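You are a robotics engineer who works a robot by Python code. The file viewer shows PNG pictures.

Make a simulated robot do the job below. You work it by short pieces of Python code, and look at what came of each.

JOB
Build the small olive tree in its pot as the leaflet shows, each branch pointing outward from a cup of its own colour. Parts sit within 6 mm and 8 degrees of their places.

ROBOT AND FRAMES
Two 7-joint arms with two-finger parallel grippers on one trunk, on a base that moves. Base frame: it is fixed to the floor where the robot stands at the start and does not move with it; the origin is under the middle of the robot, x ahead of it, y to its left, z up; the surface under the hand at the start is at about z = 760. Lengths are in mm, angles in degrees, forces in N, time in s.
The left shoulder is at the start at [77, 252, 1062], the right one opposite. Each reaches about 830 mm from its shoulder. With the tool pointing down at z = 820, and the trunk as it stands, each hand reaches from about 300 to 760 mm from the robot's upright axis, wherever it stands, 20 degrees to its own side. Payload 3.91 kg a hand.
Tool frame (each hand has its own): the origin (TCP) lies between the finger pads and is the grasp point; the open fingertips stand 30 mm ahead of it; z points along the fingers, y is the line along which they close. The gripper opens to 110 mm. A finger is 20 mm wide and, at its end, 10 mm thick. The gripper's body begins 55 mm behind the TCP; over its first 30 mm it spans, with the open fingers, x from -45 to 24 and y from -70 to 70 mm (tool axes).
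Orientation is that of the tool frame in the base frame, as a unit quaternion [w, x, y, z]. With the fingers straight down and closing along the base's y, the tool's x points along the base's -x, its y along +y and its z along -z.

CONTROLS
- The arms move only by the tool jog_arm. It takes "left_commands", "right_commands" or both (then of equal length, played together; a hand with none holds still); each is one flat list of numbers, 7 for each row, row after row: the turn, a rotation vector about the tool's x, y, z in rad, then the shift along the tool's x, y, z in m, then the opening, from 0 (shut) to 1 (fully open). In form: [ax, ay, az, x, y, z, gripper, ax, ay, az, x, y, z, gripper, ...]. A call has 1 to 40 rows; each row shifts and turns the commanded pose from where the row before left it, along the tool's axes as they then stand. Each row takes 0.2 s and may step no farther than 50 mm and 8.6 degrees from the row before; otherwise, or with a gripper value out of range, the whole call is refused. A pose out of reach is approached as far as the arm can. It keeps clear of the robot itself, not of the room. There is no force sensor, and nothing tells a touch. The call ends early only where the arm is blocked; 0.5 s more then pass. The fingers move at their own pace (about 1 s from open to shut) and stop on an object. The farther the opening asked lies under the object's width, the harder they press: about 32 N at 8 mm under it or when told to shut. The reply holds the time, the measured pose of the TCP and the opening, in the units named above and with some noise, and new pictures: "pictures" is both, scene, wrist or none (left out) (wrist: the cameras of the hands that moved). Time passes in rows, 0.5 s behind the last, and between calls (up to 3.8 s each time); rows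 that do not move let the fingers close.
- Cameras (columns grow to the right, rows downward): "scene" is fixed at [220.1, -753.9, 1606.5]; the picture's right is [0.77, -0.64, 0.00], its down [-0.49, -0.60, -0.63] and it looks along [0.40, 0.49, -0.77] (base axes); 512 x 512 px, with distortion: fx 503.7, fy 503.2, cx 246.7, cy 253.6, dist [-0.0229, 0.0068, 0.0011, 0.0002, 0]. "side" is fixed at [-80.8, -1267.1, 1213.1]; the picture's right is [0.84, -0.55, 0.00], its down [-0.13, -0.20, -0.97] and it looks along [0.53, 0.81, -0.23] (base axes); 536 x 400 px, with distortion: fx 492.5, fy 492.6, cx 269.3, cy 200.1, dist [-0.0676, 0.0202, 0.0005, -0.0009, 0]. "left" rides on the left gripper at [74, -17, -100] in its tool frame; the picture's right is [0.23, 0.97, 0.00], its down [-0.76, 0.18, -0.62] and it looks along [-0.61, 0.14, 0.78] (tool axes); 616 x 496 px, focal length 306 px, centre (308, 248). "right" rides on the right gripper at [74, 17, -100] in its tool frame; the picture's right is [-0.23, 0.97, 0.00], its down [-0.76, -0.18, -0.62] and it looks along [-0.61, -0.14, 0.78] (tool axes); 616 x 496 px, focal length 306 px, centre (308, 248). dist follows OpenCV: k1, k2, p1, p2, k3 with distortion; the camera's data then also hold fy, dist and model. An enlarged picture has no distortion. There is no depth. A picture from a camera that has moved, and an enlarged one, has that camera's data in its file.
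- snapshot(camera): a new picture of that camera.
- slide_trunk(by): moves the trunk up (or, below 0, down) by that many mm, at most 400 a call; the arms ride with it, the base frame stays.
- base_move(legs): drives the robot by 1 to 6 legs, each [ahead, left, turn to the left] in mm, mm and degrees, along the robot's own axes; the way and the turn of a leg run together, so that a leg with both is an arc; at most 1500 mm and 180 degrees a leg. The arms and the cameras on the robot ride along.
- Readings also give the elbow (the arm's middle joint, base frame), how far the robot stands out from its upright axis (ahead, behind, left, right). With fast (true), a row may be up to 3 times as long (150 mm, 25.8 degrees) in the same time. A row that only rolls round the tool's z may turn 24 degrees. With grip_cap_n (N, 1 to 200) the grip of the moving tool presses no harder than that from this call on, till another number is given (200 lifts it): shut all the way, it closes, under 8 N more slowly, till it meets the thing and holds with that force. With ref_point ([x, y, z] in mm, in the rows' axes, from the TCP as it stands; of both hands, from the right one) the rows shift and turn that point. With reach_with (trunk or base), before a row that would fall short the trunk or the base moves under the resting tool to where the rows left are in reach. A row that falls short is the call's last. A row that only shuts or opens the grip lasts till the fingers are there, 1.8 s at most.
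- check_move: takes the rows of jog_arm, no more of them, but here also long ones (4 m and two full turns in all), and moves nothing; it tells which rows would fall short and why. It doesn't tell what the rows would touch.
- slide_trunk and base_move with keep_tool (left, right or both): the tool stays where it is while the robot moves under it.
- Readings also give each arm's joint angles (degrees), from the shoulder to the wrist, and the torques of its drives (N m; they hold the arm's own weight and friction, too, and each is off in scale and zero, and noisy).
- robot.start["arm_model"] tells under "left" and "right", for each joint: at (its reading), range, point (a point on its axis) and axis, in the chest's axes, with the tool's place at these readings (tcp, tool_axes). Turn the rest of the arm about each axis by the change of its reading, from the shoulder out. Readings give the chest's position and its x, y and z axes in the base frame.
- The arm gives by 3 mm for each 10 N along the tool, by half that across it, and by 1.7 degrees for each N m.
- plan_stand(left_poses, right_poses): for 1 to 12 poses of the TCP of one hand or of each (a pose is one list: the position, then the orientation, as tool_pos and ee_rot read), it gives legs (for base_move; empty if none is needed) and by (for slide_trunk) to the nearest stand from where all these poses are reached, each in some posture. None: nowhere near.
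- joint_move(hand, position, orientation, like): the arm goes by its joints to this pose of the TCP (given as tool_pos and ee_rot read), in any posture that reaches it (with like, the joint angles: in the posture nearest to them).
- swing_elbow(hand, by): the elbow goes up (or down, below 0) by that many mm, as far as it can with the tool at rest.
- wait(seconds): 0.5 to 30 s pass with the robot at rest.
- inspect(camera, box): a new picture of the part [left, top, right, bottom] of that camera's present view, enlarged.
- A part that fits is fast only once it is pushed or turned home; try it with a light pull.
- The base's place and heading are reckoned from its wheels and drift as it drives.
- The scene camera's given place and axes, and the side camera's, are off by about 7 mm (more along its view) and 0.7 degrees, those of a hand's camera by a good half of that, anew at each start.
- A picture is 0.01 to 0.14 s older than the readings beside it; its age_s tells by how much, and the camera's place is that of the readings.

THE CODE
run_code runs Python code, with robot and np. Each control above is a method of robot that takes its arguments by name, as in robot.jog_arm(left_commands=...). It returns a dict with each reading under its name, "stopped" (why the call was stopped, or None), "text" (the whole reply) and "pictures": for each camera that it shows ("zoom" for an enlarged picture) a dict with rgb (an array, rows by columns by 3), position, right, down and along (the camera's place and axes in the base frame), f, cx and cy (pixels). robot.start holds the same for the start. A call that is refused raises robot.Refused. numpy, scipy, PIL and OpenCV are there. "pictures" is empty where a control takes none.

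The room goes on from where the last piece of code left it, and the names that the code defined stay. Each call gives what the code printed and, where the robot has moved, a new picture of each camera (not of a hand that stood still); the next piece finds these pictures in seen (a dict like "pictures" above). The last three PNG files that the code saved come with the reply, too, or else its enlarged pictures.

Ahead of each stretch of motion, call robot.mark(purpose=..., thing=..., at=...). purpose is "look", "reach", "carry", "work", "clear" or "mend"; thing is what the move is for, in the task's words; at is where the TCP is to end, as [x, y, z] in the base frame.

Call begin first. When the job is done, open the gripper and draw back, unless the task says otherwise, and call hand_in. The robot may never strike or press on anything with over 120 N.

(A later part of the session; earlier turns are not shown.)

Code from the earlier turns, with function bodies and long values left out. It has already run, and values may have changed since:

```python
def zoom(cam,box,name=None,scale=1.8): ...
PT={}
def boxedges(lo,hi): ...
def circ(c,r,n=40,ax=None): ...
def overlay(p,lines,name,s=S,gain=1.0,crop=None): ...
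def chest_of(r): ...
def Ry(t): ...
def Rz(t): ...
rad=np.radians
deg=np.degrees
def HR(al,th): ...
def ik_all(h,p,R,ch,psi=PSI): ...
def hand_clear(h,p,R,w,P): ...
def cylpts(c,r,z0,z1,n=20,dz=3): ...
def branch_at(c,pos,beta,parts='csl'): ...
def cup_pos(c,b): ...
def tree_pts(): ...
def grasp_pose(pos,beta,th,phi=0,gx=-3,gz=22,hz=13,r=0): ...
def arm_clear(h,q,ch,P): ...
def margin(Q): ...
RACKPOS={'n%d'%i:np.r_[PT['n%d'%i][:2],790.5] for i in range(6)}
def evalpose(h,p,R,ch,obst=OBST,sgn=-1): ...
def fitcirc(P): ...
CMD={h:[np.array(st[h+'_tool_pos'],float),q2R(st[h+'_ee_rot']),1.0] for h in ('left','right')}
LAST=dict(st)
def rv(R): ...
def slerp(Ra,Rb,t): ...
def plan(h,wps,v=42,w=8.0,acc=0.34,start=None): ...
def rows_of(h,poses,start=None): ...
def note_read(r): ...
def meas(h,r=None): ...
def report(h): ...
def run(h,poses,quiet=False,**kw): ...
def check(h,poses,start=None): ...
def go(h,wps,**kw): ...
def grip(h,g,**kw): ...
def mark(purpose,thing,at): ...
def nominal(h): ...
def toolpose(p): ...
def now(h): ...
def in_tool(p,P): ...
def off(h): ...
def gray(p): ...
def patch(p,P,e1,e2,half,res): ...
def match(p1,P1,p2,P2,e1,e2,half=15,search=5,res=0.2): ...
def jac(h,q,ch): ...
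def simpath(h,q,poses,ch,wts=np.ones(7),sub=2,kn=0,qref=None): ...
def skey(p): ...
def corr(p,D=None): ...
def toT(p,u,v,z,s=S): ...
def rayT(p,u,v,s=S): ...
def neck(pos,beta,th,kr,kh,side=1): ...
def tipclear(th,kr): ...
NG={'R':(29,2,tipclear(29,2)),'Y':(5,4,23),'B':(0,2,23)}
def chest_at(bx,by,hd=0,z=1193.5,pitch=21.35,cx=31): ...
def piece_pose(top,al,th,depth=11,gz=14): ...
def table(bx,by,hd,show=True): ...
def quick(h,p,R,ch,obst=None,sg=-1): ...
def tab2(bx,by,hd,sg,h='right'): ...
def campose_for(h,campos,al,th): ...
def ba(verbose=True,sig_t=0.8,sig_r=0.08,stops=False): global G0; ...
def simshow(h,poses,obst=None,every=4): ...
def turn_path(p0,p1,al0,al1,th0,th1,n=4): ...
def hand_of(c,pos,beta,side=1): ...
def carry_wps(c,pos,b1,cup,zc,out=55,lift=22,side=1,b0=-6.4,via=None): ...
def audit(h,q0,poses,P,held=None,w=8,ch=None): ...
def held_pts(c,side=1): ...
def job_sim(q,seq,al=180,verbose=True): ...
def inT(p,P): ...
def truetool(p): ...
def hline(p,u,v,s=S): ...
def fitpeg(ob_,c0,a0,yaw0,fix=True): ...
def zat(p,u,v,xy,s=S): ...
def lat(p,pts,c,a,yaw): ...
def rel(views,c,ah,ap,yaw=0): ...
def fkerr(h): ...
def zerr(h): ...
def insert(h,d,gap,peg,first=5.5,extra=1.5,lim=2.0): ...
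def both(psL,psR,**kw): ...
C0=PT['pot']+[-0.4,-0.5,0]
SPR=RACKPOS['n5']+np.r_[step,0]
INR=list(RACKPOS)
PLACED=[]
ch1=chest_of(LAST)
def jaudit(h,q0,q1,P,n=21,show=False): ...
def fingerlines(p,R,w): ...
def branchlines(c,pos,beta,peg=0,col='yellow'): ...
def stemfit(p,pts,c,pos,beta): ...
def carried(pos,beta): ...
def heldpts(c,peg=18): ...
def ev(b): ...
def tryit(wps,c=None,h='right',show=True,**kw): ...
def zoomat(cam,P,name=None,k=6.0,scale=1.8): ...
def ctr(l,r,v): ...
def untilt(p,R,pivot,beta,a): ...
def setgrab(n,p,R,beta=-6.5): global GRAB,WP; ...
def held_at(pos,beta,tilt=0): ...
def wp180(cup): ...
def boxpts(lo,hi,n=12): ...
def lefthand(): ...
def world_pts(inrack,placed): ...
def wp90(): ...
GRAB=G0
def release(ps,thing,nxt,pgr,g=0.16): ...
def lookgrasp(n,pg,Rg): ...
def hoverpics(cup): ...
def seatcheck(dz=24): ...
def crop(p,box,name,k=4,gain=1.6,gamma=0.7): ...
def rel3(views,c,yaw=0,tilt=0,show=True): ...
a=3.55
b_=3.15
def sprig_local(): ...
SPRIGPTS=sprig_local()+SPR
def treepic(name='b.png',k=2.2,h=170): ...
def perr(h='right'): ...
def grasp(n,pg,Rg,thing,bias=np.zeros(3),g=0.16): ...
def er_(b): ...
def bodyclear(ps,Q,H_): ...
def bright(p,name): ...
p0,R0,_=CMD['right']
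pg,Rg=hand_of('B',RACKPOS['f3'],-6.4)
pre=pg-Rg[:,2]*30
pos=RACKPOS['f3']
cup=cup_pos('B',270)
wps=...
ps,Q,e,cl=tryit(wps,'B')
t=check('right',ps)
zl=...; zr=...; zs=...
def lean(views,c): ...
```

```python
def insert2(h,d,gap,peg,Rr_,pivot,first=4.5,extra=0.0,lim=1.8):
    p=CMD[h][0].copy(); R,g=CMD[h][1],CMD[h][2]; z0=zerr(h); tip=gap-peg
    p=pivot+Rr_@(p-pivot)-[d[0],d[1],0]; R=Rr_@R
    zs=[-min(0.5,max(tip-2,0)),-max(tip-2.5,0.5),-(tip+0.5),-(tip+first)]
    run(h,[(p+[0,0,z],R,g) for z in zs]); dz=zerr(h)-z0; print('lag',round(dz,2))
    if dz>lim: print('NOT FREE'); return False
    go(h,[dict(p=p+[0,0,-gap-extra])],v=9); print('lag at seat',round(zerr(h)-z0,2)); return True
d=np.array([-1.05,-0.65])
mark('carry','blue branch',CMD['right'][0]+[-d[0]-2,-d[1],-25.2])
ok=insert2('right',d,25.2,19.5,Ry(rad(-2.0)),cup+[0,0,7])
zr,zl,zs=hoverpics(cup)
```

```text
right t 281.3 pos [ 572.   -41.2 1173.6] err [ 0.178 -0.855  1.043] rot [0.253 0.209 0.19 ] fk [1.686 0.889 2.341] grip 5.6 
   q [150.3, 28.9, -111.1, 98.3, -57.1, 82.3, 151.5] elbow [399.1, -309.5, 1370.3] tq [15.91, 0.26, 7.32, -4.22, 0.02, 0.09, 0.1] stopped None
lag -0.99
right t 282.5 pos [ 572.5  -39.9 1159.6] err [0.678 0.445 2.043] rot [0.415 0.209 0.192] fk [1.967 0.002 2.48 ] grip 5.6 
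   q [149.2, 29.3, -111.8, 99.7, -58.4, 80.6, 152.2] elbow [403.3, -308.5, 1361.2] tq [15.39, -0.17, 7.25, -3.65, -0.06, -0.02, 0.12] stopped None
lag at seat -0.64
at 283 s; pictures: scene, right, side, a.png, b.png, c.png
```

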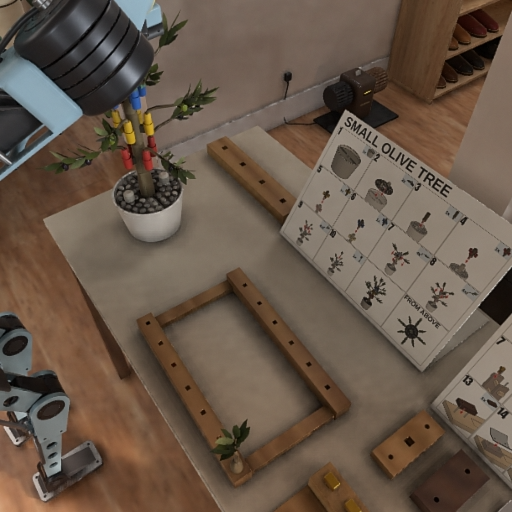

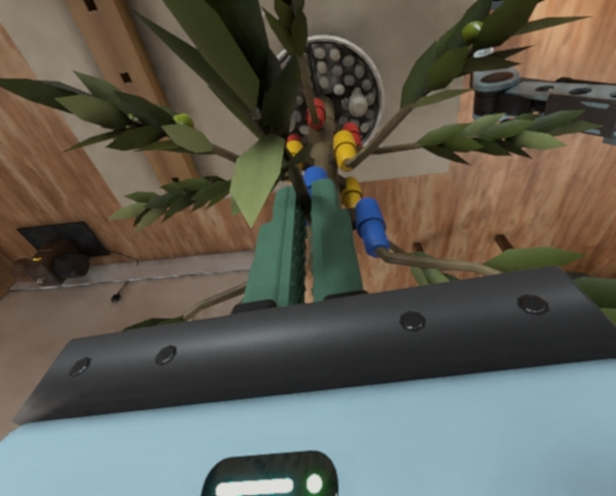

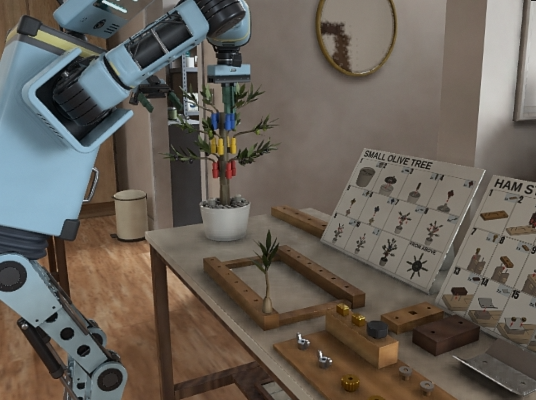

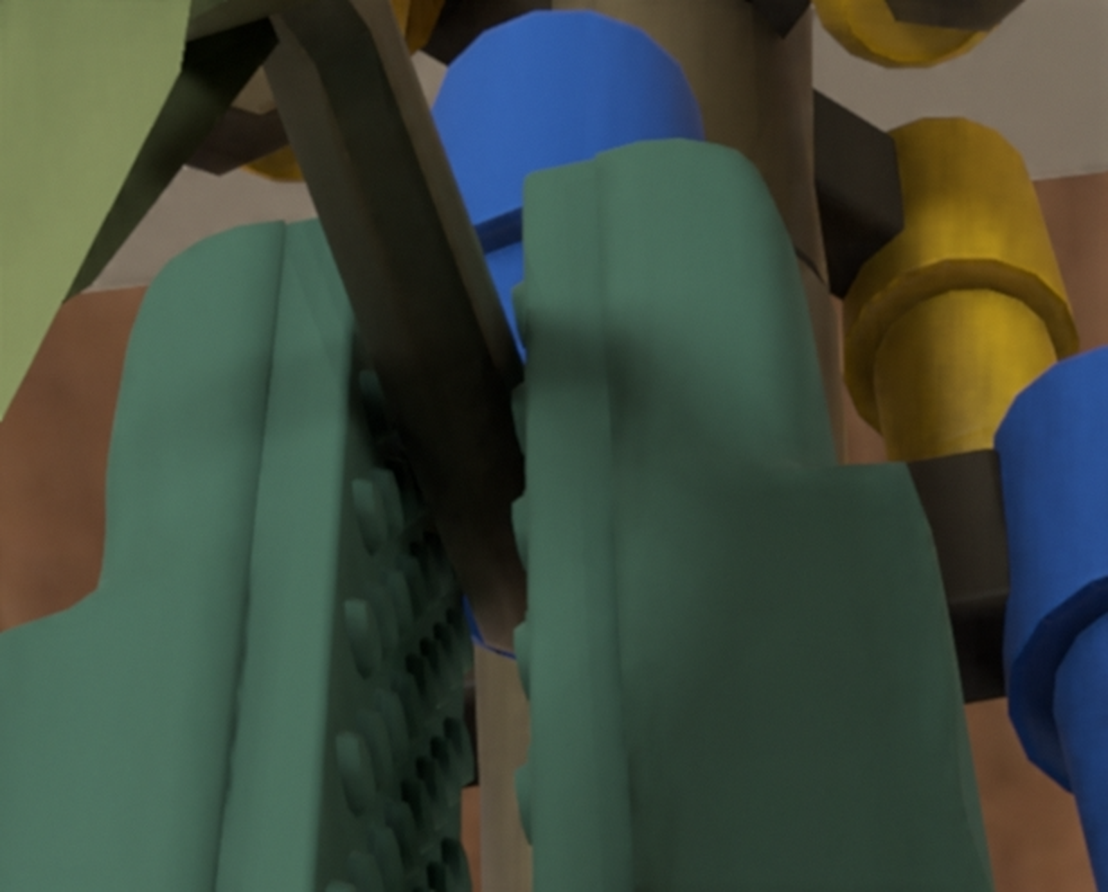

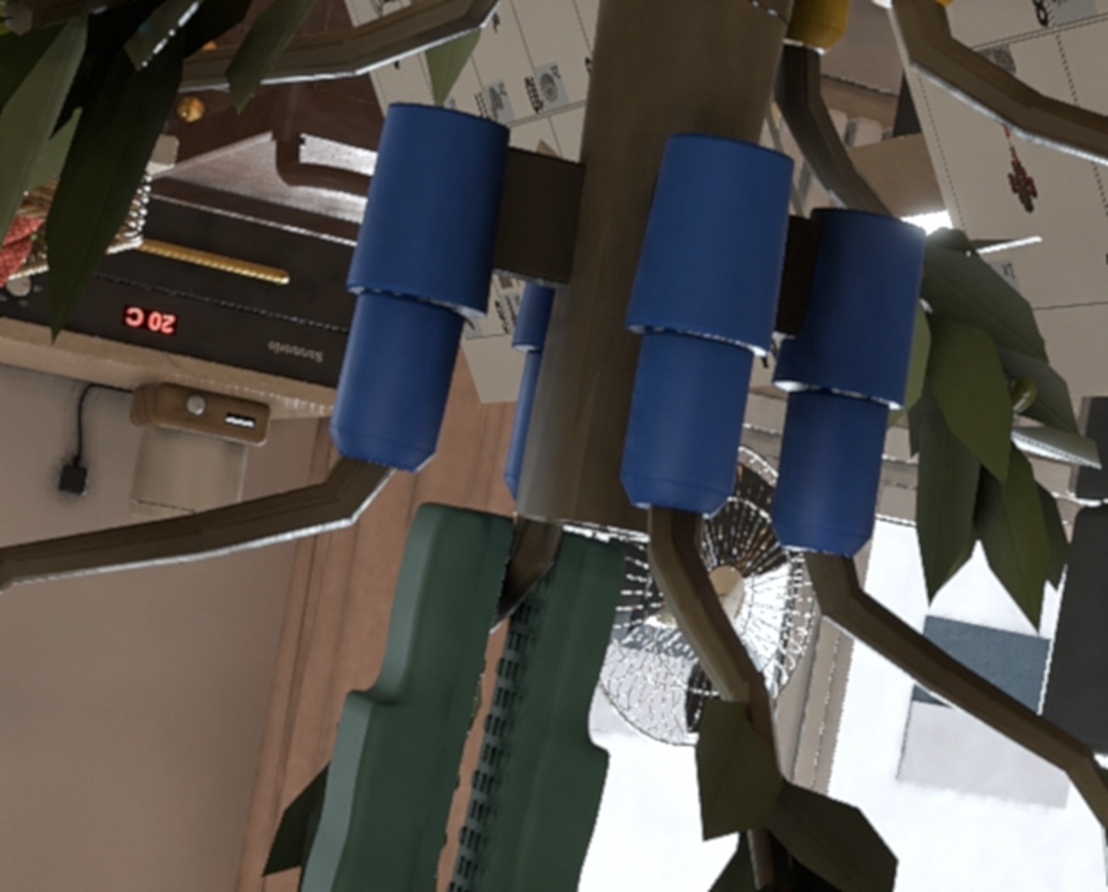

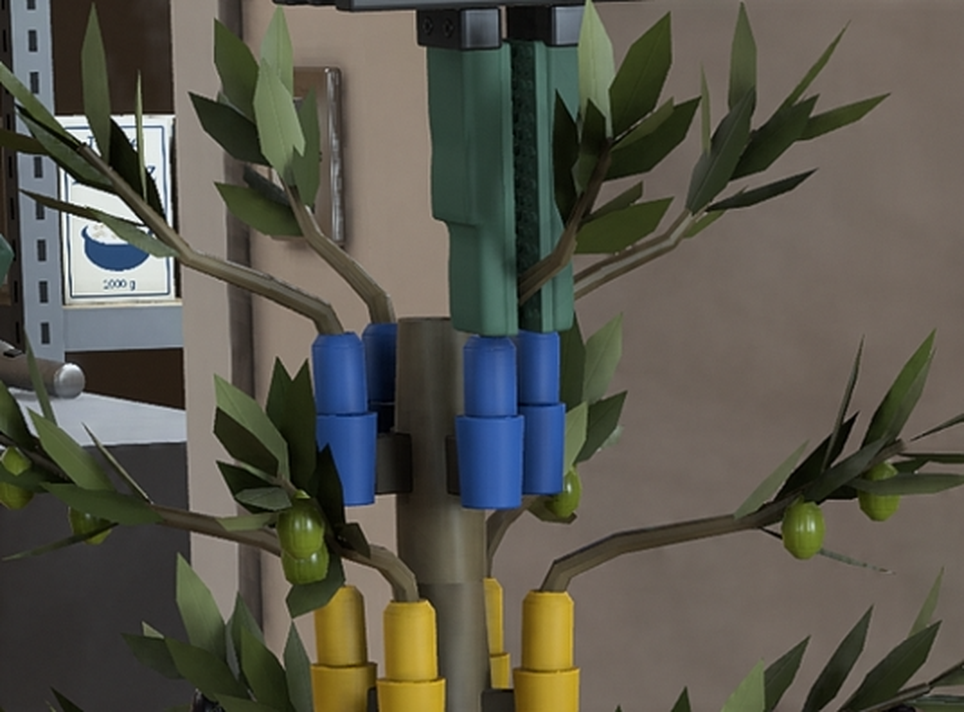

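```python
l1=zoom('scene',[315,240,365,290]); bright(l1,'a.png')
l2=zoom('scene',[345,265,445,365]); bright(l2,'b.png')
l3=zoom('side',[340,225,440,300]); bright(l3,'c.png')
```

```text
at 283 s; pictures: a.png, b.png, c.png
```

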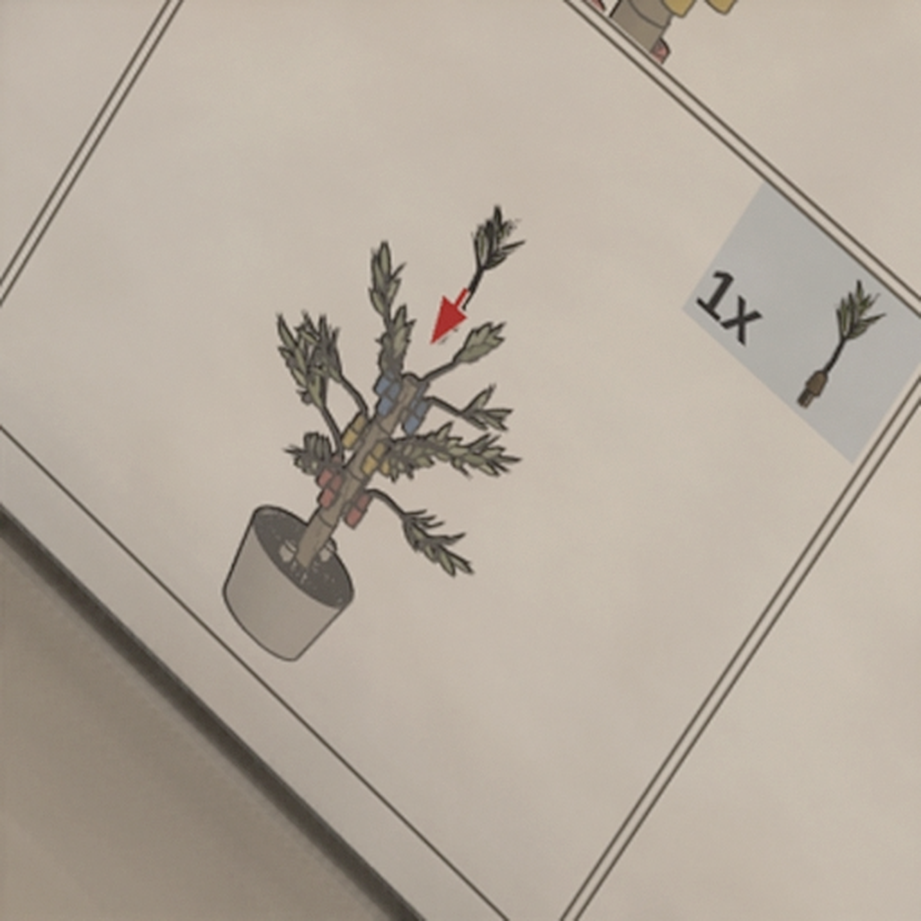

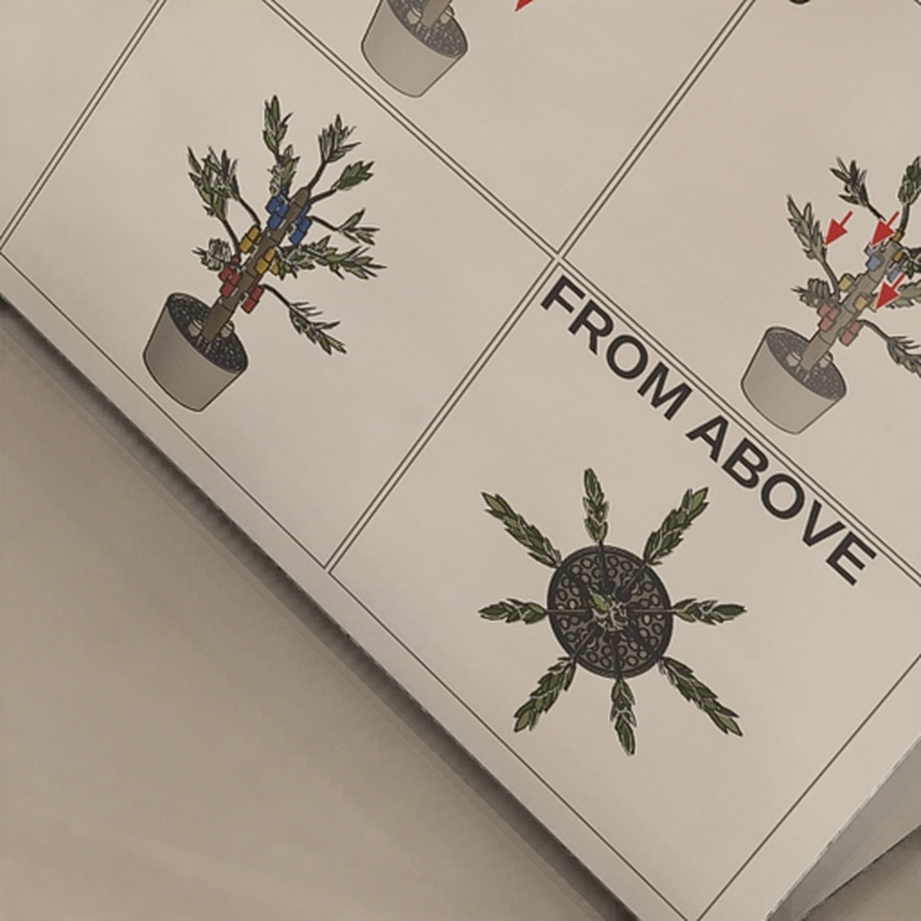

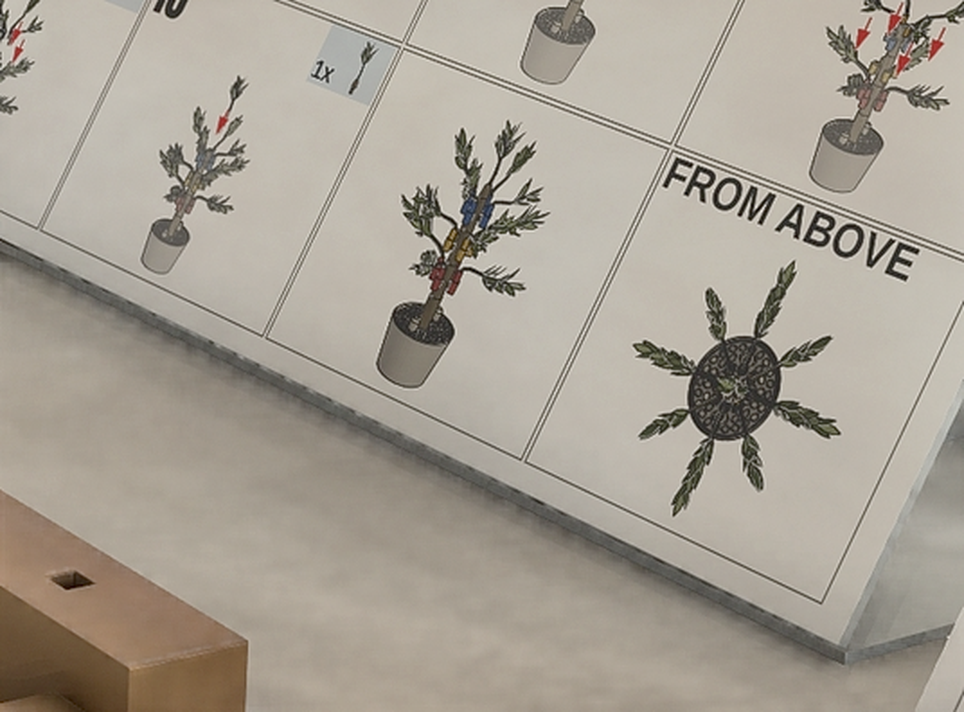

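```python
l1=zoom('scene',[399,319,423,343]); bright(l1,'a.png')
l2=zoom('scene',[355,270,395,312]); bright(l2,'b.png')
l3=zoom('side',[404,257,428,275]); bright(l3,'c.png')
print(l1['rgb'].shape)
```

```text
(512, 512, 3)
at 283 s; pictures: a.png, b.png, c.png
```

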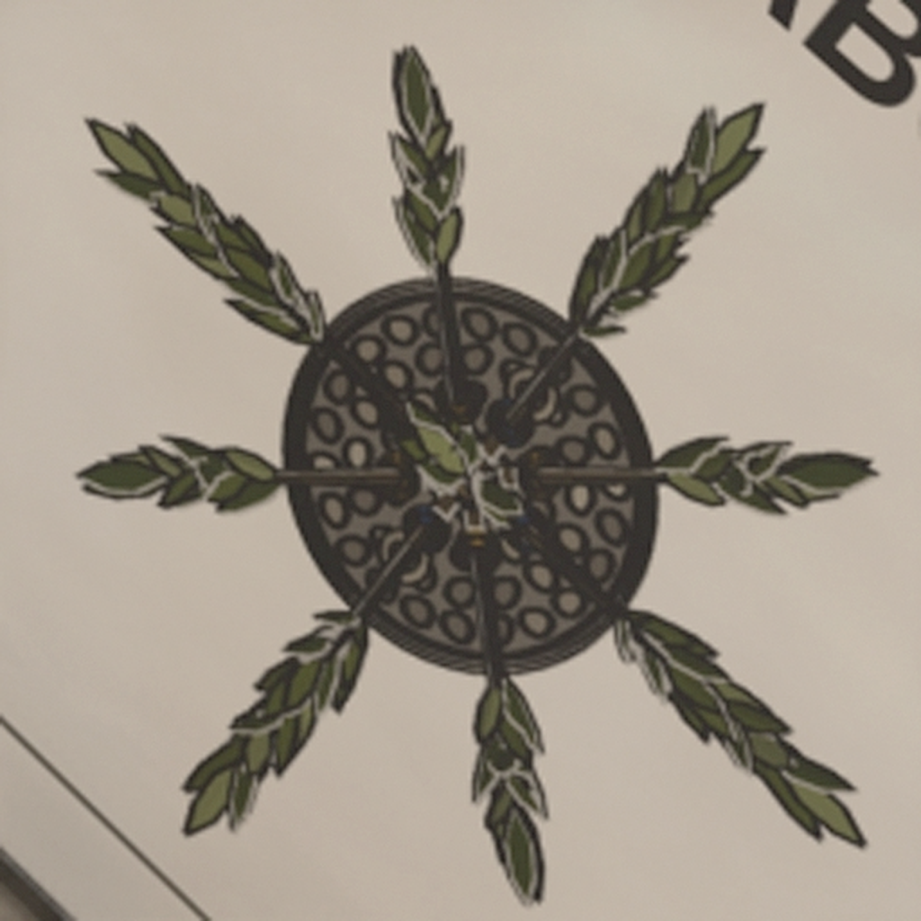

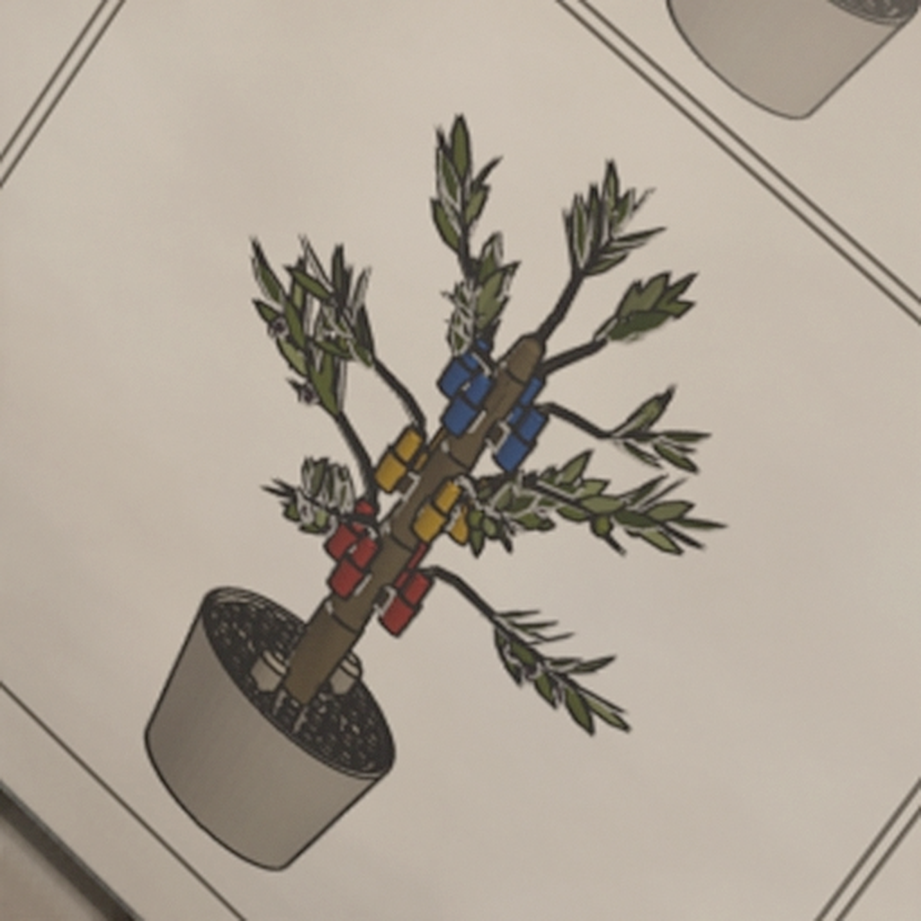

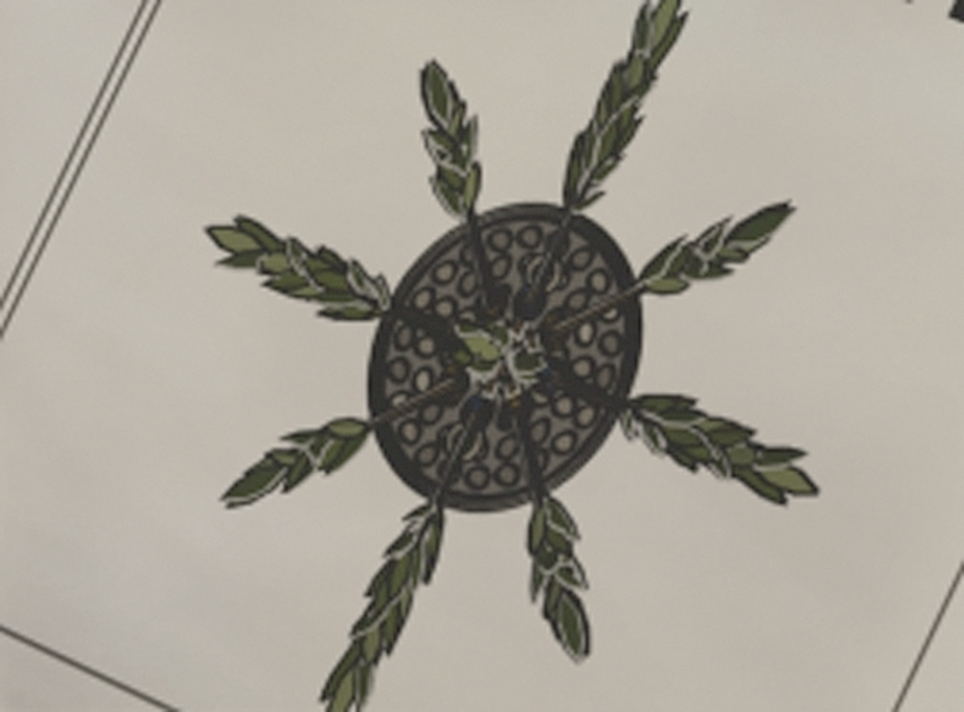

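```python
PLACED.append(('B',270)); print(INR,PLACED)
TB=np.array([573.2,3.2,1128.7]); print(PT['tB'])
WPall=world_pts(INR,PLACED)
SP0=SPRIGPTS; SPRIGPTS=np.zeros((0,3)); WPn=world_pts(INR,PLACED); SPRIGPTS=SP0
SL=sprig_local(); leaves=SL[SL[:,2]>72]
def sgrasp(base,al,th,h=47,gz=18):
    R=HR(al,th); return np.array(base,float)+[0,0,h]-R[:,2]*gz,R
for th in (40,44,48,52):
    for h in (47,54):
        p,R=sgrasp(SPR,38.5,th,h); o=hand_clear('right',p,R,17.6,leaves+SPR)
        p2,R2=sgrasp(TB,-45,th,h); o2=hand_clear('right',p2,R2,17.6,WPn)
        ch=chest_of(LAST); 
        print(th,h,'own',o,'\n      tree',o2)
```

```text
[] [('R', 0), ('R', 180), ('R', 90), ('R', 270), ('Y', 135), ('Y', 45), ('Y', 315), ('Y', 225), ('B', 90), ('B', 0), ('B', 180), ('B', 270)]
[ 573.188    3.453 1128.677]
40 47 own {'fing': 8.2, 'body': 15.2, 'prot': -1.3, 'flange': 35.0, 'cam': 85.5} 
      tree {'fing': 30.4, 'body': 18.0, 'prot': 72.4, 'flange': 61.3, 'cam': 55.0}
40 54 own {'fing': 5.5, 'body': 14.3, 'prot': -2.8, 'flange': 38.5, 'cam': 85.2} 
      tree {'fing': 37.4, 'body': 22.6, 'prot': 77.7, 'flange': 67.1, 'cam': 57.9}
44 47 own {'fing': 9.3, 'body': 20.5, 'prot': 4.1, 'flange': 40.8, 'cam': 92.5} 
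      tree {'fing': 30.4, 'body': 13.1, 'prot': 68.9, 'flange': 57.1, 'cam': 53.9}
44 54 own {'fing': 6.1, 'body': 19.4, 'prot': 1.3, 'flange': 43.2, 'cam': 91.6} 
      tree {'fing': 37.2, 'body': 17.9, 'prot': 74.0, 'flange': 62.9, 'cam': 55.9}
48 47 own {'fing': 10.4, 'body': 25.7, 'prot': 9.8, 'flange': 47.1, 'cam': 99.5} 
      tree {'fing': 30.6, 'body': 8.4, 'prot': 65.1, 'flange': 52.8, 'cam': 53.9}
48 54 own {'fing': 6.8, 'body': 24.5, 'prot': 7.4, 'flange': 48.7, 'cam': 98.1} 
      tree {'fing': 36.7, 'body': 13.7, 'prot': 69.8, 'flange': 58.4, 'cam': 54.8}
52 47 own {'fing': 11.6, 'body': 30.9, 'prot': 15.9, 'flange': 53.8, 'cam': 106.4} 
      tree {'fing': 30.7, 'body': 5.3, 'prot': 61.1, 'flange': 49.0, 'cam': 54.8}
52 54 own {'fing': 7.6, 'body': 29.2, 'prot': 13.6, 'flange': 54.5, 'cam': 104.6} 
      tree {'fing': 36.3, 'body': 9.8, 'prot': 65.8, 'flange': 54.1, 'cam': 54.8}
at 283 s; pictures: none, as the robot has not moved
```

```python
WP=WPall
p0,R0,_=CMD['right']
pg,Rg=sgrasp(SPR+[0.8,-0.6,0],38.5,48,50,20); pre=pg-Rg[:,2]*42
wps=[dict(p=p0+[0,0,32],g=0.16,b=14,v=22),
     dict(p=p0+[-38,-22,66],R=HR(-80,7),g=0.18,b=35,v=38),
     dict(p=np.array([480,-190,1200.]),R=HR(-42,16),g=0.22,b=70),
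     dict(p=np.array([468,-370,1070.]),R=HR(5,33),g=0.24,b=80),
     dict(p=pg-Rg[:,2]*105+[0,4,8],R=HR(36,47),b=40),
     dict(p=pre,R=Rg,v=30)]
ps,Q,e,cl=tryit(wps,start=(p0,R0,0.16))
t=check('right',ps+[(pg,Rg,0.2)])
print(Q[::3].round(0))
G0=GRAB; GRAB=dict(p=pg.copy(),R=Rg.copy(),pos=SPR.copy(),beta=-6.5)
HS=(np.r_[SL[::2],cylpts((0,0),7,-24,0,8,6)]+SPR-pg)@Rg
def wpS():
    return [dict(p=GRAB['p']+[0,0,30],b=3,v=18),
     dict(carried(SPR+[8,15,110],-10),b=45),
     dict(carried([470,-330,1110],-48),b=80),
     dict(carried([560,-150,1262],-82),b=60),
     dict(carried(TB+[4,-14,128],-90),b=45),
     dict(carried(TB+[0,0,60],-90),b=10,v=30),
     dict(carried(TB+[0,0,28.5],-90),v=14)]
ps2=[(pg,Rg,0.0)]+plan('right',wpS(),start=(pg,Rg,0.0))
Q2,e2,cl2=audit('right',Q[-1],ps2,WPn,HS,w=5.5)
print(len(ps2),e2.max(0)); print(cl2.round(0).T.astype(int)); print(Q2[::3].round(0),Q2[-1].round(0))
GRAB=G0
```

```text
23 rows; err [0. 0.] end q [ 122.   71. -138.   92. -102.   98.  -15.] elbow [ 284. -481. 1195.] min margin 0.0
[[  5  11  21  13  10  19  30  45  63  71  84 105 126 144 146 155 117  81  53  42  31  22  17]
 [ 97 114 131 147 148 146 146 148 151 152 149 144 141 140 142 146 151 134 127 133 124 108 102]
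 [ 99  99  99  99  99  99  99  99  99  99  99  99  99  99  99  99  99  99  99  99  99  99  99]]
every row is in reach
[[ 149.   29. -112.   99.  -58.   81.  152.]
 [ 152.   37. -107.  102.  -52.   87.  141.]
 [ 149.   51. -103.  108.  -50.   94.  115.]
 [ 144.   62. -103.  109.  -51.  104.   85.]
 [ 136.   68. -106.  104.  -59.  115.   52.]
 [ 139.   69. -125.   99.  -73.  115.   16.]
 [ 128.   68. -133.   94.  -93.  108.  -10.]
 [ 123.   70. -138.   93. -101.   99.  -15.]]
27 [195.634  46.574]
[[242 241 238 234 228 221 215 205 191 184 175 156 135 119 112  99  86  83  88  89  96 102  91  70  56  42  35]
 [193 192 189 185 181 175 167 160 159 139 126 122 128 139 153 170 186 197 242 191 176 162 142 123 112 101  96]
 [359 360 362 363 366 358 332 303 271 241 213 186 165 151 124  90  59  39  30  29  49  66  59  39  25  12   6]]
[[ 119.   73. -140.   91. -104.   94.  -16.]
 [ 127.   77. -139.   96. -105.  102.  -18.]
 [ 145.   73. -145.   98.  -90.  115.   -9.]
 [ 151.   57. -147.   93.  -61.  115.   10.]
 [ 158.   46. -147.   90.  -36.  115.   29.]
 [ 161.   35. -147.   79.  -14.  115.   46.]
 [ 134.   57.  -65.   58.  -44.  115.  114.]
 [ 148.   21. -118.   59.   -5.  105.   87.]
 [ 145.   22. -120.   69.   -8.   95.   84.]] [ 144.   23. -120.   71.   -9.   92.   83.]
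at 283 s; pictures: scene, side
```

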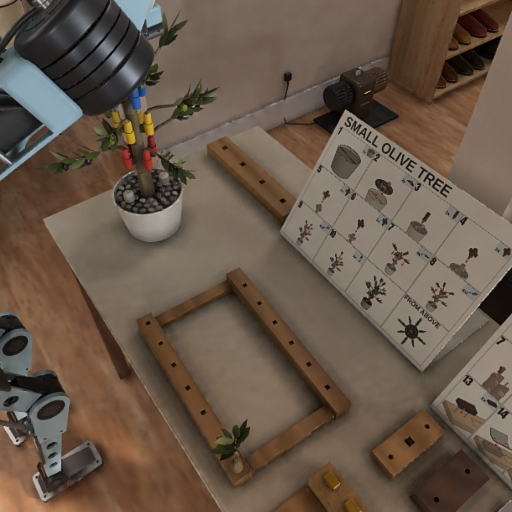

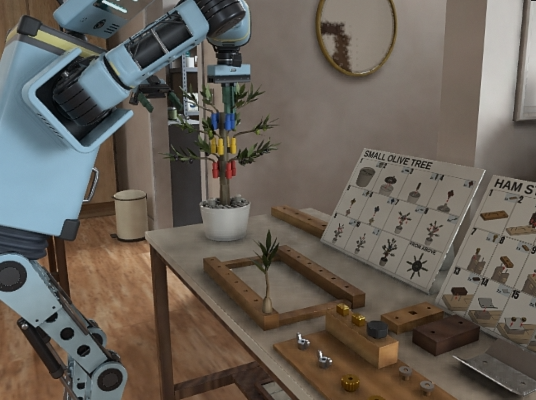

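```python
ch=chest_of(LAST)
def bestm(p,R):
    Qs=ik_all('right',p,R,ch)
    if isinstance(Qs,tuple): Qs=Qs[0]
    Qs=np.array(Qs); Qs=Qs[Qs[:,5]>0] if len(Qs) else Qs
    if not len(Qs): return None
    m=margin(Qs); i=m.argmax(); return round(m[i]),Qs[i].round(0)
for al0 in (38.5,-51.5):
    print('rack',al0)
    for P,da in ((SPR,0),(SPR+[0,0,30],0),(SPR+[8,15,110],-4),([430,-430,1020],-30),([470,-330,1110],-45),([490,-200,1200],-70),([540,-90,1255],-83.5),(TB+[0,0,120],-83.5),(TB+[-60,-60,60],-83.5),(TB+[0,0,60],-83.5),(TB+[0,0,28],-83.5),(TB,-83.5)):
        p,R=sgrasp(P,al0+da,48,50,20); print('  ',np.array(P).round(0),al0+da,bestm(p,R))
```

```text
rack 38.5
   [ 377. -545.  790.] 38.5 (23, array([-43., 121.,   7.,  92., -89.,  77., -14.]))
   [ 377. -545.  820.] 38.5 (30, array([-36., 117.,   8.,  96., -92.,  84., -15.]))
   [ 385. -530.  900.] 34.5 (25, array([-18., 122.,  -2., 100., -83.,  89., -16.]))
   [ 430 -430 1020] 8.5 (18, array([143.,  -5., 128.,  92.,   7.,  81., -57.]))
   [ 470 -330 1110] -6.5 (10, array([155.,  -8., 136.,  85.,   9., 105., -38.]))
   [ 490 -200 1200] -31.5 (2, array([-10., 144.,  28.,  83.,  -6., 113.,  54.]))
   [ 540  -90 1255] -45.0 (9, array([ 161.,   30., -132.,   70.,   -0.,  106.,   81.]))
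   [ 573.    3. 1249.] -45.0 (11, array([ 151.,   18., -123.,   58.,   -1.,  104.,   86.]))
   [ 513.  -57. 1189.] -45.0 (21, array([ 149.,   39., -113.,   87.,  -14.,   93.,   92.]))
   [ 573.    3. 1189.] -45.0 (19, array([ 149.,   21., -124.,   68.,   -4.,   96.,   83.]))
   [ 573.    3. 1157.] -45.0 (23, array([ 145.,   23., -121.,   71.,   -9.,   92.,   83.]))
   [ 573.    3. 1129.] -45.0 (26, array([ 143.,   24., -121.,   74.,  -10.,   89.,   82.]))
rack -51.5
   [ 377. -545.  790.] -51.5 (12, array([  97.,   69., -130.,   38.,  -40.,  103.,    8.]))
   [ 377. -545.  820.] -51.5 (11, array([107.,  41., 134.,  45.,  40., 104., -24.]))
   [ 385. -530.  900.] -55.5 (17, array([-38., 127., -26.,  58.,  -1.,  98.,  -1.]))
   [ 430 -430 1020] -81.5 (25, array([ 15., 121., -29.,  86., -11.,  90.,  50.]))
   [ 470 -330 1110] -96.5 (35, array([ 42., 111., -20., 103., -22.,  80.,  96.]))
   [ 490 -200 1200] -121.5 (22, array([ 39., 113.,   8., 122., -34.,  56., 150.]))
   [ 540  -90 1255] -135.0 (20, array([ 115.,   49.,  -40.,  119.,  -84.,   92., -152.]))
   [ 573.    3. 1249.] -135.0 (27, array([ 124.,   38.,  -57.,  113.,  -90.,   83., -145.]))
   [ 513.  -57. 1189.] -135.0 (11, array([  98.,   40.,  -28.,  133.,  -95.,  100., -143.]))
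   [ 573.    3. 1189.] -135.0 (23, array([ 106.,   35.,  -45.,  121., -102.,   90., -145.]))
   [ 573.    3. 1157.] -135.0 (19, array([  98.,   33.,  -42.,  125., -107.,   92., -146.]))
   [ 573.    3. 1129.] -135.0 (17, array([  89.,   29.,  -35.,  127., -114.,   97., -149.]))
at 283 s; pictures: none, as the robot has not moved
```

```python
wps=[dict(p=p0+[0,0,32],g=0.16,b=14,v=22),
     dict(p=p0+[-16,-14,92],R=HR(-82,4),g=0.18,b=35,v=38),
     dict(p=np.array([488,-170,1235.]),R=HR(-50,6),g=0.22,b=70),
     dict(p=np.array([462,-370,1070.]),R=HR(2,24),g=0.24,b=80),
     dict(p=pg-Rg[:,2]*100+[0,4,6],R=HR(34,43),b=40),
     dict(p=pre,R=Rg,v=30)]
ps,Q,e,cl=tryit(wps,start=(p0,R0,0.16))
t=check('right',ps+[(pg,Rg,0.2)])
print(Q[::3].round(0))
G0=GRAB; GRAB=dict(p=pg.copy(),R=Rg.copy(),pos=SPR.copy(),beta=-6.5)
def cS(pos,beta,dl=0):
    d_=carried(pos,beta); p,R=untilt(d_['p'],d_['R'],np.array(pos,float)+[0,0,50],beta+45,dl); return dict(p=p,R=R)
def wpS():
    return [dict(p=GRAB['p']+[0,0,30],b=3,v=18),
     dict(cS(SPR+[6,14,100],-12,6),b=45),
     dict(cS([418,-400,1050],-42,20),b=80),
     dict(cS([458,-195,1205],-78,20),b=70),
     dict(cS([512,-60,1204],-90,6),b=40),
     dict(cS(TB+[-4,-4,64],-90),b=18,v=30),
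     dict(cS(TB+[0,0,28.5],-90),v=14)]
ps2=[(pg,Rg,0.0)]+plan('right',wpS(),start=(pg,Rg,0.0))
Q2,e2,cl2=audit('right',Q[-1],ps2,WPn,HS,w=5.5)
print(len(ps2),e2.max(0)); print(cl2.round(0).T.astype(int)); print(Q2[::3].round(0),Q2[-1].round(0))
GRAB=G0
```

```text
23 rows; err [0. 0.] end q [ 115.   73. -128.   92. -105.  102.  -16.] elbow [ 275. -485. 1182.] min margin 1.0
[[  5  11  26  23  15  15  28  47  70  84  91 110 132 154 157 151 113  79  53  43  32  22  17]
 [ 97 114 135 163 171 177 176 175 171 166 160 155 154 154 158 160 167 151 141 137 117 102  97]
 [ 99  99  99  99  99  99  99  99  99  99  99  99  99  99  99  99  99  99  99  99  99  99  99]]
every row is in reach
[[ 149.   29. -112.   99.  -58.   81.  152.]
 [ 153.   31. -107.   94.  -51.   91.  142.]
 [ 154.   47. -103.  106.  -52.   98.  118.]
 [ 148.   62. -103.  112.  -55.  105.   89.]
 [ 140.   72. -107.  109.  -63.  111.   54.]
 [ 132.   76. -113.  103.  -77.  114.   19.]
 [ 122.   73. -122.   95.  -95.  109.   -8.]
 [ 116.   73. -128.   93. -104.  102.  -16.]]
26 [20.053  0.209]
[[242 241 238 236 238 241 241 231 226 218 200 178 154 136 126 119  97  76  63  63  64  67  67  56  42  35]
 [193 191 189 188 191 196 201 205 194 189 187 187 198 201 207 208 200 183 163 148 140 135 124 114 103  98]
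 [359 360 362 362 363 366 336 305 275 243 216 194 176 161 135 111  83  53  41  30  38  38  35  24  11   6]]
[[ 112.   75. -130.   91. -107.   96.  -17.]
 [ 118.   80. -128.   96. -107.  104.  -18.]
 [ 153.   82. -144.  102.  -92.  115.   -7.]
 [ 164.   74. -142.  104.  -69.  115.   19.]
 [ 169.   66. -135.  104.  -47.  115.   47.]
 [ 170.   53. -130.  100.  -30.  107.   71.]
 [ 162.   38. -127.   90.  -14.   96.   83.]
 [ 151.   25. -124.   75.   -6.   94.   83.]
 [ 146.   22. -124.   70.   -5.   93.   81.]] [ 146.   22. -124.   71.   -6.   92.   81.]
at 283 s; pictures: scene, side
```

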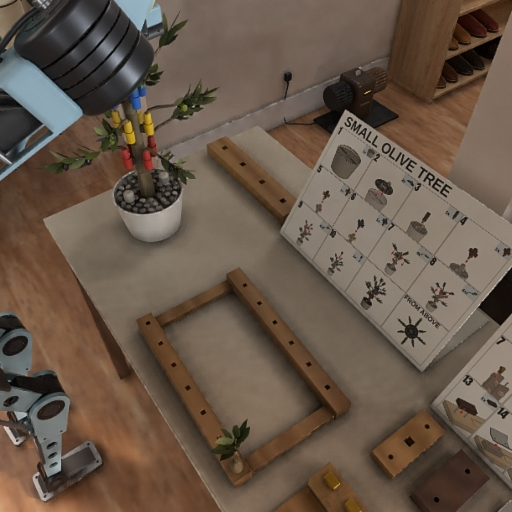

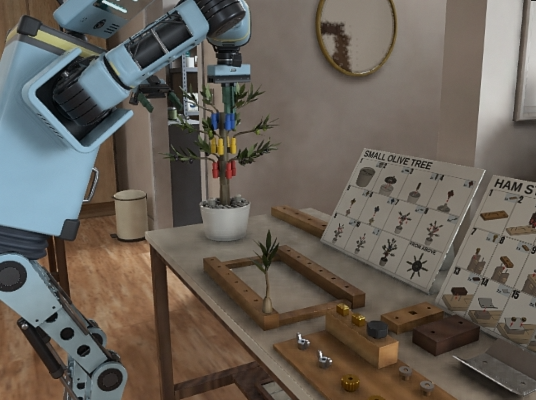

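```python
wps[1]=dict(p=p0+[-26,0,96],R=HR(-82,4),g=0.18,b=35,v=38); wps[2]=dict(p=np.array([476,-150,1240.]),R=HR(-52,5),g=0.22,b=70)
wps[3]=dict(p=np.array([458,-360,1065.]),R=HR(0,20),g=0.24,b=80); wps[4]=dict(p=pg-Rg[:,2]*95+[0,4,6],R=HR(33,40),b=40)
ps,Q,e,cl=tryit(wps,start=(p0,R0,0.16))
G0=GRAB; GRAB=dict(p=pg.copy(),R=Rg.copy(),pos=SPR.copy(),beta=-6.5)
def wpS():
    return [dict(p=GRAB['p']+[0,0,30],b=3,v=18),
     dict(cS(SPR+[6,16,90],-14,11),b=45),
     dict(cS([425,-395,1035],-44,29),b=80),
     dict(cS([462,-195,1198],-78,24),b=70),
     dict(cS([512,-60,1204],-90,6),b=40),
     dict(cS(TB+[-4,-4,64],-90),b=18,v=30),
     dict(cS(TB+[0,0,28.5],-90),v=14)]
ps2=[(pg,Rg,0.0)]+plan('right',wpS(),start=(pg,Rg,0.0))
Q2,e2,cl2=audit('right',Q[-1],ps2,WPn,HS,w=5.5)
print(len(ps2),e2.max(0)); print(cl2.round(0).T.astype(int)); print(Q2[::3].round(0),Q2[-1].round(0))
GRAB=G0
t=check('right',ps+ps2)
```

```text
23 rows; err [0. 0.] end q [ 115.   73. -129.   92. -105.  102.  -16.] elbow [ 275. -484. 1182.] min margin 4.0
[[  5  11  30  35  34  27  37  51  68  78  84 103 126 150 154 151 114  80  53  43  32  22  17]
 [ 97 113 135 163 176 180 179 176 168 161 156 152 151 152 157 160 169 157 150 136 116 102  97]
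 [ 99  99  99  99  99  99  99  99  99  99  99  99  99  99  99  99  99  99  99  99  99  99  99]]
26 [11.429  0.112]
[[242 241 238 238 245 253 245 233 223 214 199 174 149 131 122 115  92  72  61  63  64  67  66  56  42  35]
 [193 191 189 190 199 208 214 215 207 204 204 200 198 199 205 206 198 182 163 147 140 133 123 113 102  97]
 [359 360 362 360 358 357 330 296 263 230 203 181 164 153 134 109  79  50  39  30  39  38  35  24  11   6]]
[[ 112.   75. -130.   91. -107.   96.  -17.]
 [ 119.   80. -128.   96. -107.  103.  -18.]
 [ 131.   88. -117.  105.  -95.  115.   -5.]
 [ 164.   82. -136.  110.  -74.  115.   23.]
 [ 168.   69. -131.  108.  -52.  111.   51.]
 [ 169.   54. -127.  102.  -34.  105.   73.]
 [ 161.   39. -125.   90.  -16.   96.   84.]
 [ 150.   26. -122.   74.   -7.   95.   85.]
 [ 145.   23. -122.   70.   -7.   93.   82.]] [ 144.   23. -122.   71.   -8.   92.   82.]
right hand would fall short: row 17 (row 17: joint 1, 3, 6 at its end (1 is at the shoulder); short by 62.0 mm and 10.0 degrees; another posture of the arm reaches the last pose; with reach_with the robot looks for a place from which the rows are in reach)
at 283 s; pictures: scene, side
```

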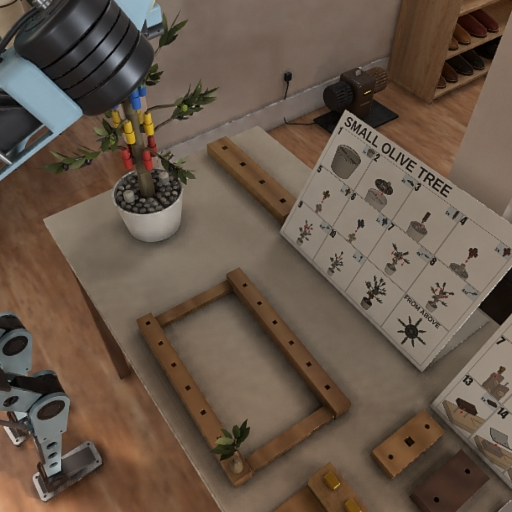

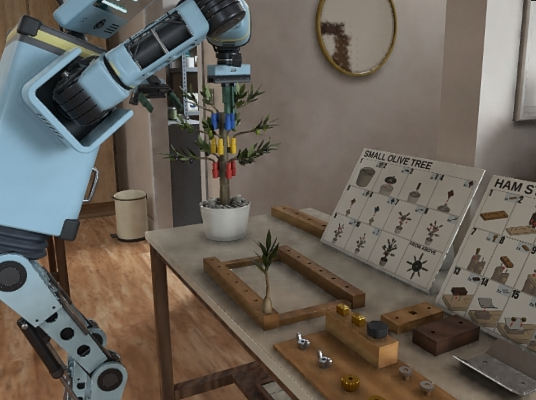

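```python
GRAB=dict(p=pg.copy(),R=Rg.copy(),pos=SPR.copy(),beta=-6.5)
def wpS(x):
    z1,b1,d1,x2,y2,z2,b2,d2,x3,z3,b3,d3=x
    return [dict(p=GRAB['p']+[0,0,30],b=3,v=18),
     dict(cS(SPR+[12,35,z1],b1,d1),b=45),
     dict(cS([x2,y2,z2],b2,d2),b=80),
     dict(cS([x3,-195,z3],b3,d3),b=70),
     dict(cS([512,-60,1204],-90,6),b=40),
     dict(cS(TB+[-4,-4,64],-90),b=18,v=30),
     dict(cS(TB+[0,0,28.5],-90),v=14)]
q_pre=Q[-1]
def evalx(x,show=False):
    ps2=[(pg,Rg,0.0)]+plan('right',wpS(x),start=(pg,Rg,0.0))
    if show:
        Q2,e2,cl2=audit('right',q_pre,ps2,WPn,HS,w=5.5); print(len(ps2),e2.max(0)); print(cl2.round(0).T.astype(int)); print(Q2[::2].round(0))
    else: Q2,e2=simpath('right',q_pre,ps2,ch1)
    return round(margin(Q2).min(),1),len(ps2),ps2
for x in [(60,-20,14,440,-390,940,-62,28,465,1180,-88,22),(60,-20,14,440,-390,940,-62,36,465,1180,-88,30),(60,-24,16,450,-380,930,-75,28,465,1180,-95,22),(60,-16,18,440,-390,960,-45,40,465,1190,-80,34),(60,-20,14,470,-390,940,-62,28,480,1180,-88,22),(55,-22,12,450,-350,930,-80,20,465,1170,-100,18)]:
    print(x,evalx(x)[:2])
```

```text
(60, -20, 14, 440, -390, 940, -62, 28, 465, 1180, -88, 22) (np.float64(6.5), 29)
(60, -20, 14, 440, -390, 940, -62, 36, 465, 1180, -88, 30) (np.float64(7.8), 29)
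(60, -24, 16, 450, -380, 930, -75, 28, 465, 1180, -95, 22) (np.float64(9.6), 30)
(60, -16, 18, 440, -390, 960, -45, 40, 465, 1190, -80, 34) (np.float64(5.7), 28)
(60, -20, 14, 470, -390, 940, -62, 28, 480, 1180, -88, 22) (np.float64(6.8), 29)
(55, -22, 12, 450, -350, 930, -80, 20, 465, 1170, -100, 18) (np.float64(10.2), 30)
at 283 s; pictures: none, as the robot has not moved
```

```python
XS=(58,-23,14,450,-370,935,-74,24,465,1180,-92,20)
m,n_,ps2=evalx(XS,True); print(m,n_)
GRAB=G0
t=check('right',ps[::2]+[ps[-1]]+ps2[::1][:27])
t=check('right',ps+ps2)
```

```text
30 [0. 0.]
[[242 241 238 237 239 244 245 236 220 206 194 183 171 155 147 146 123 110 106 102  81  63  57  62  64  67  66  55  42  35]
 [193 191 189 189 192 197 199 197 195 194 196 201 202 186 174 170 174 181 190 192 185 171 156 145 133 120 108  98  88  83]
 [359 360 362 360 354 346 339 331 306 279 252 226 203 180 163 137 120 117 114  97  75  51  38  30  39  38  34  24  11   6]]
[[ 112.   75. -130.   91. -107.   96.  -17.]
 [ 115.   77. -130.   94. -108.  101.  -18.]
 [ 119.   80. -127.   96. -103.  102.  -14.]
 [ 122.   84. -122.   98.  -95.  103.   -5.]
 [ 125.   83. -120.   98.  -85.  104.   12.]
 [ 127.   82. -117.  100.  -77.  104.   30.]
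 [ 130.   83. -114.  104.  -71.  102.   49.]
 [ 135.   79. -110.  107.  -62.  104.   64.]
 [ 140.   74. -106.  108.  -53.  106.   78.]
 [ 145.   67. -103.  106.  -43.  106.   91.]
 [ 147.   57. -100.  100.  -35.  103.  100.]
 [ 144.   45.  -99.   91.  -27.   99.  101.]
 [ 139.   35.  -98.   81.  -23.   98.   99.]
 [ 135.   27.  -98.   70.  -22.   98.   96.]
 [ 133.   27.  -99.   70.  -23.   96.   95.]]
8.9 30
every row is in reach
every row is in reach
at 283 s; pictures: scene, side
```

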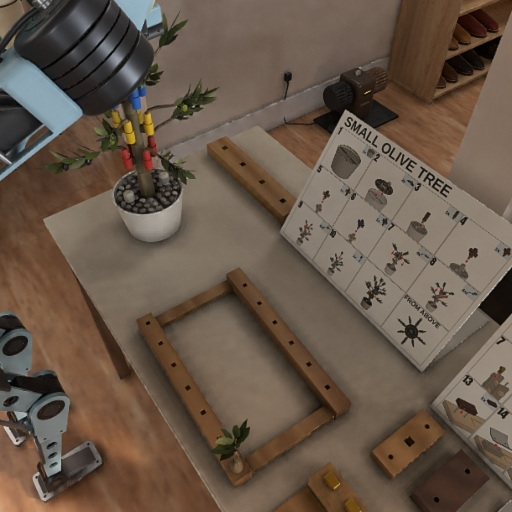

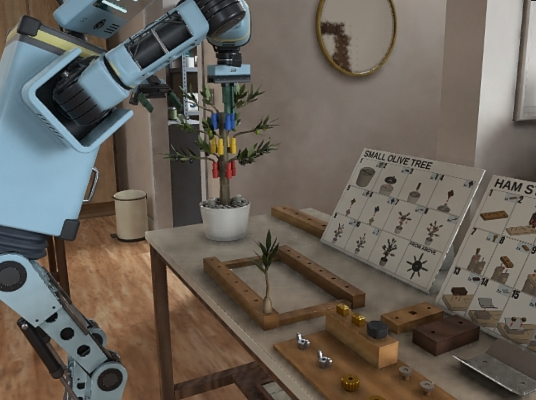

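```python
release(ps,'blue branch','top sprig',pg)
stem=SPR+np.array([(0,0,28),(1,-0.7,50),(-2.5,1,78),(1,-1,117)])
def spriglines(base,yaw=-6.5,peg=0):
    L=[(circ(base+[0,0,0],9.85),'yellow'),(circ(base+[0,0,22],7.7),'yellow'),(np.array([base+[0,0,28],base+[0,0,75]]),'yellow')]
    if peg: L+=[(e_@Rz(rad(yaw)).T+base,'lime') for e_ in boxedges((-5.25,-5.25,-peg),(5.25,5.25,0))]
    return L
z1=zoomat('right',SPR+[0,0,40],None,k=2.5); overlay(z1,spriglines(SPR)+fingerlines(pg,Rg,17.6),'a.png',gain=1.3)
z3=zoomat('side',SPR+[10,0,60],None,k=5); overlay(z3,spriglines(SPR),'b.png',gain=1.3)
zc=zoomat('scene',TB+[20,-20,30],None,k=4); bright(zc,'c.png')
zs_=zoomat('side',TB+[20,-20,30],None,k=5); zl_=zoomat('left',TB+[20,-20,30],None,k=3)
```

```text
opened 17.4
right t 288.2 pos [ 414.6 -518.3  880. ] err [ 0.942 -1.336 -1.186] rot [0.175 0.245 0.265] fk [ 1.412 -0.981 -0.321] grip 26.5 
   q [118.8, 73.2, -130.9, 93.1, -104.3, 101.9, -16.7] elbow [275.9, -485.7, 1182.5] tq [11.07, -1.15, 6.76, -1.31, -0.27, 0.87, 0.04] stopped None
at 288 s; pictures: scene, right, side, a.png, b.png, c.png
```

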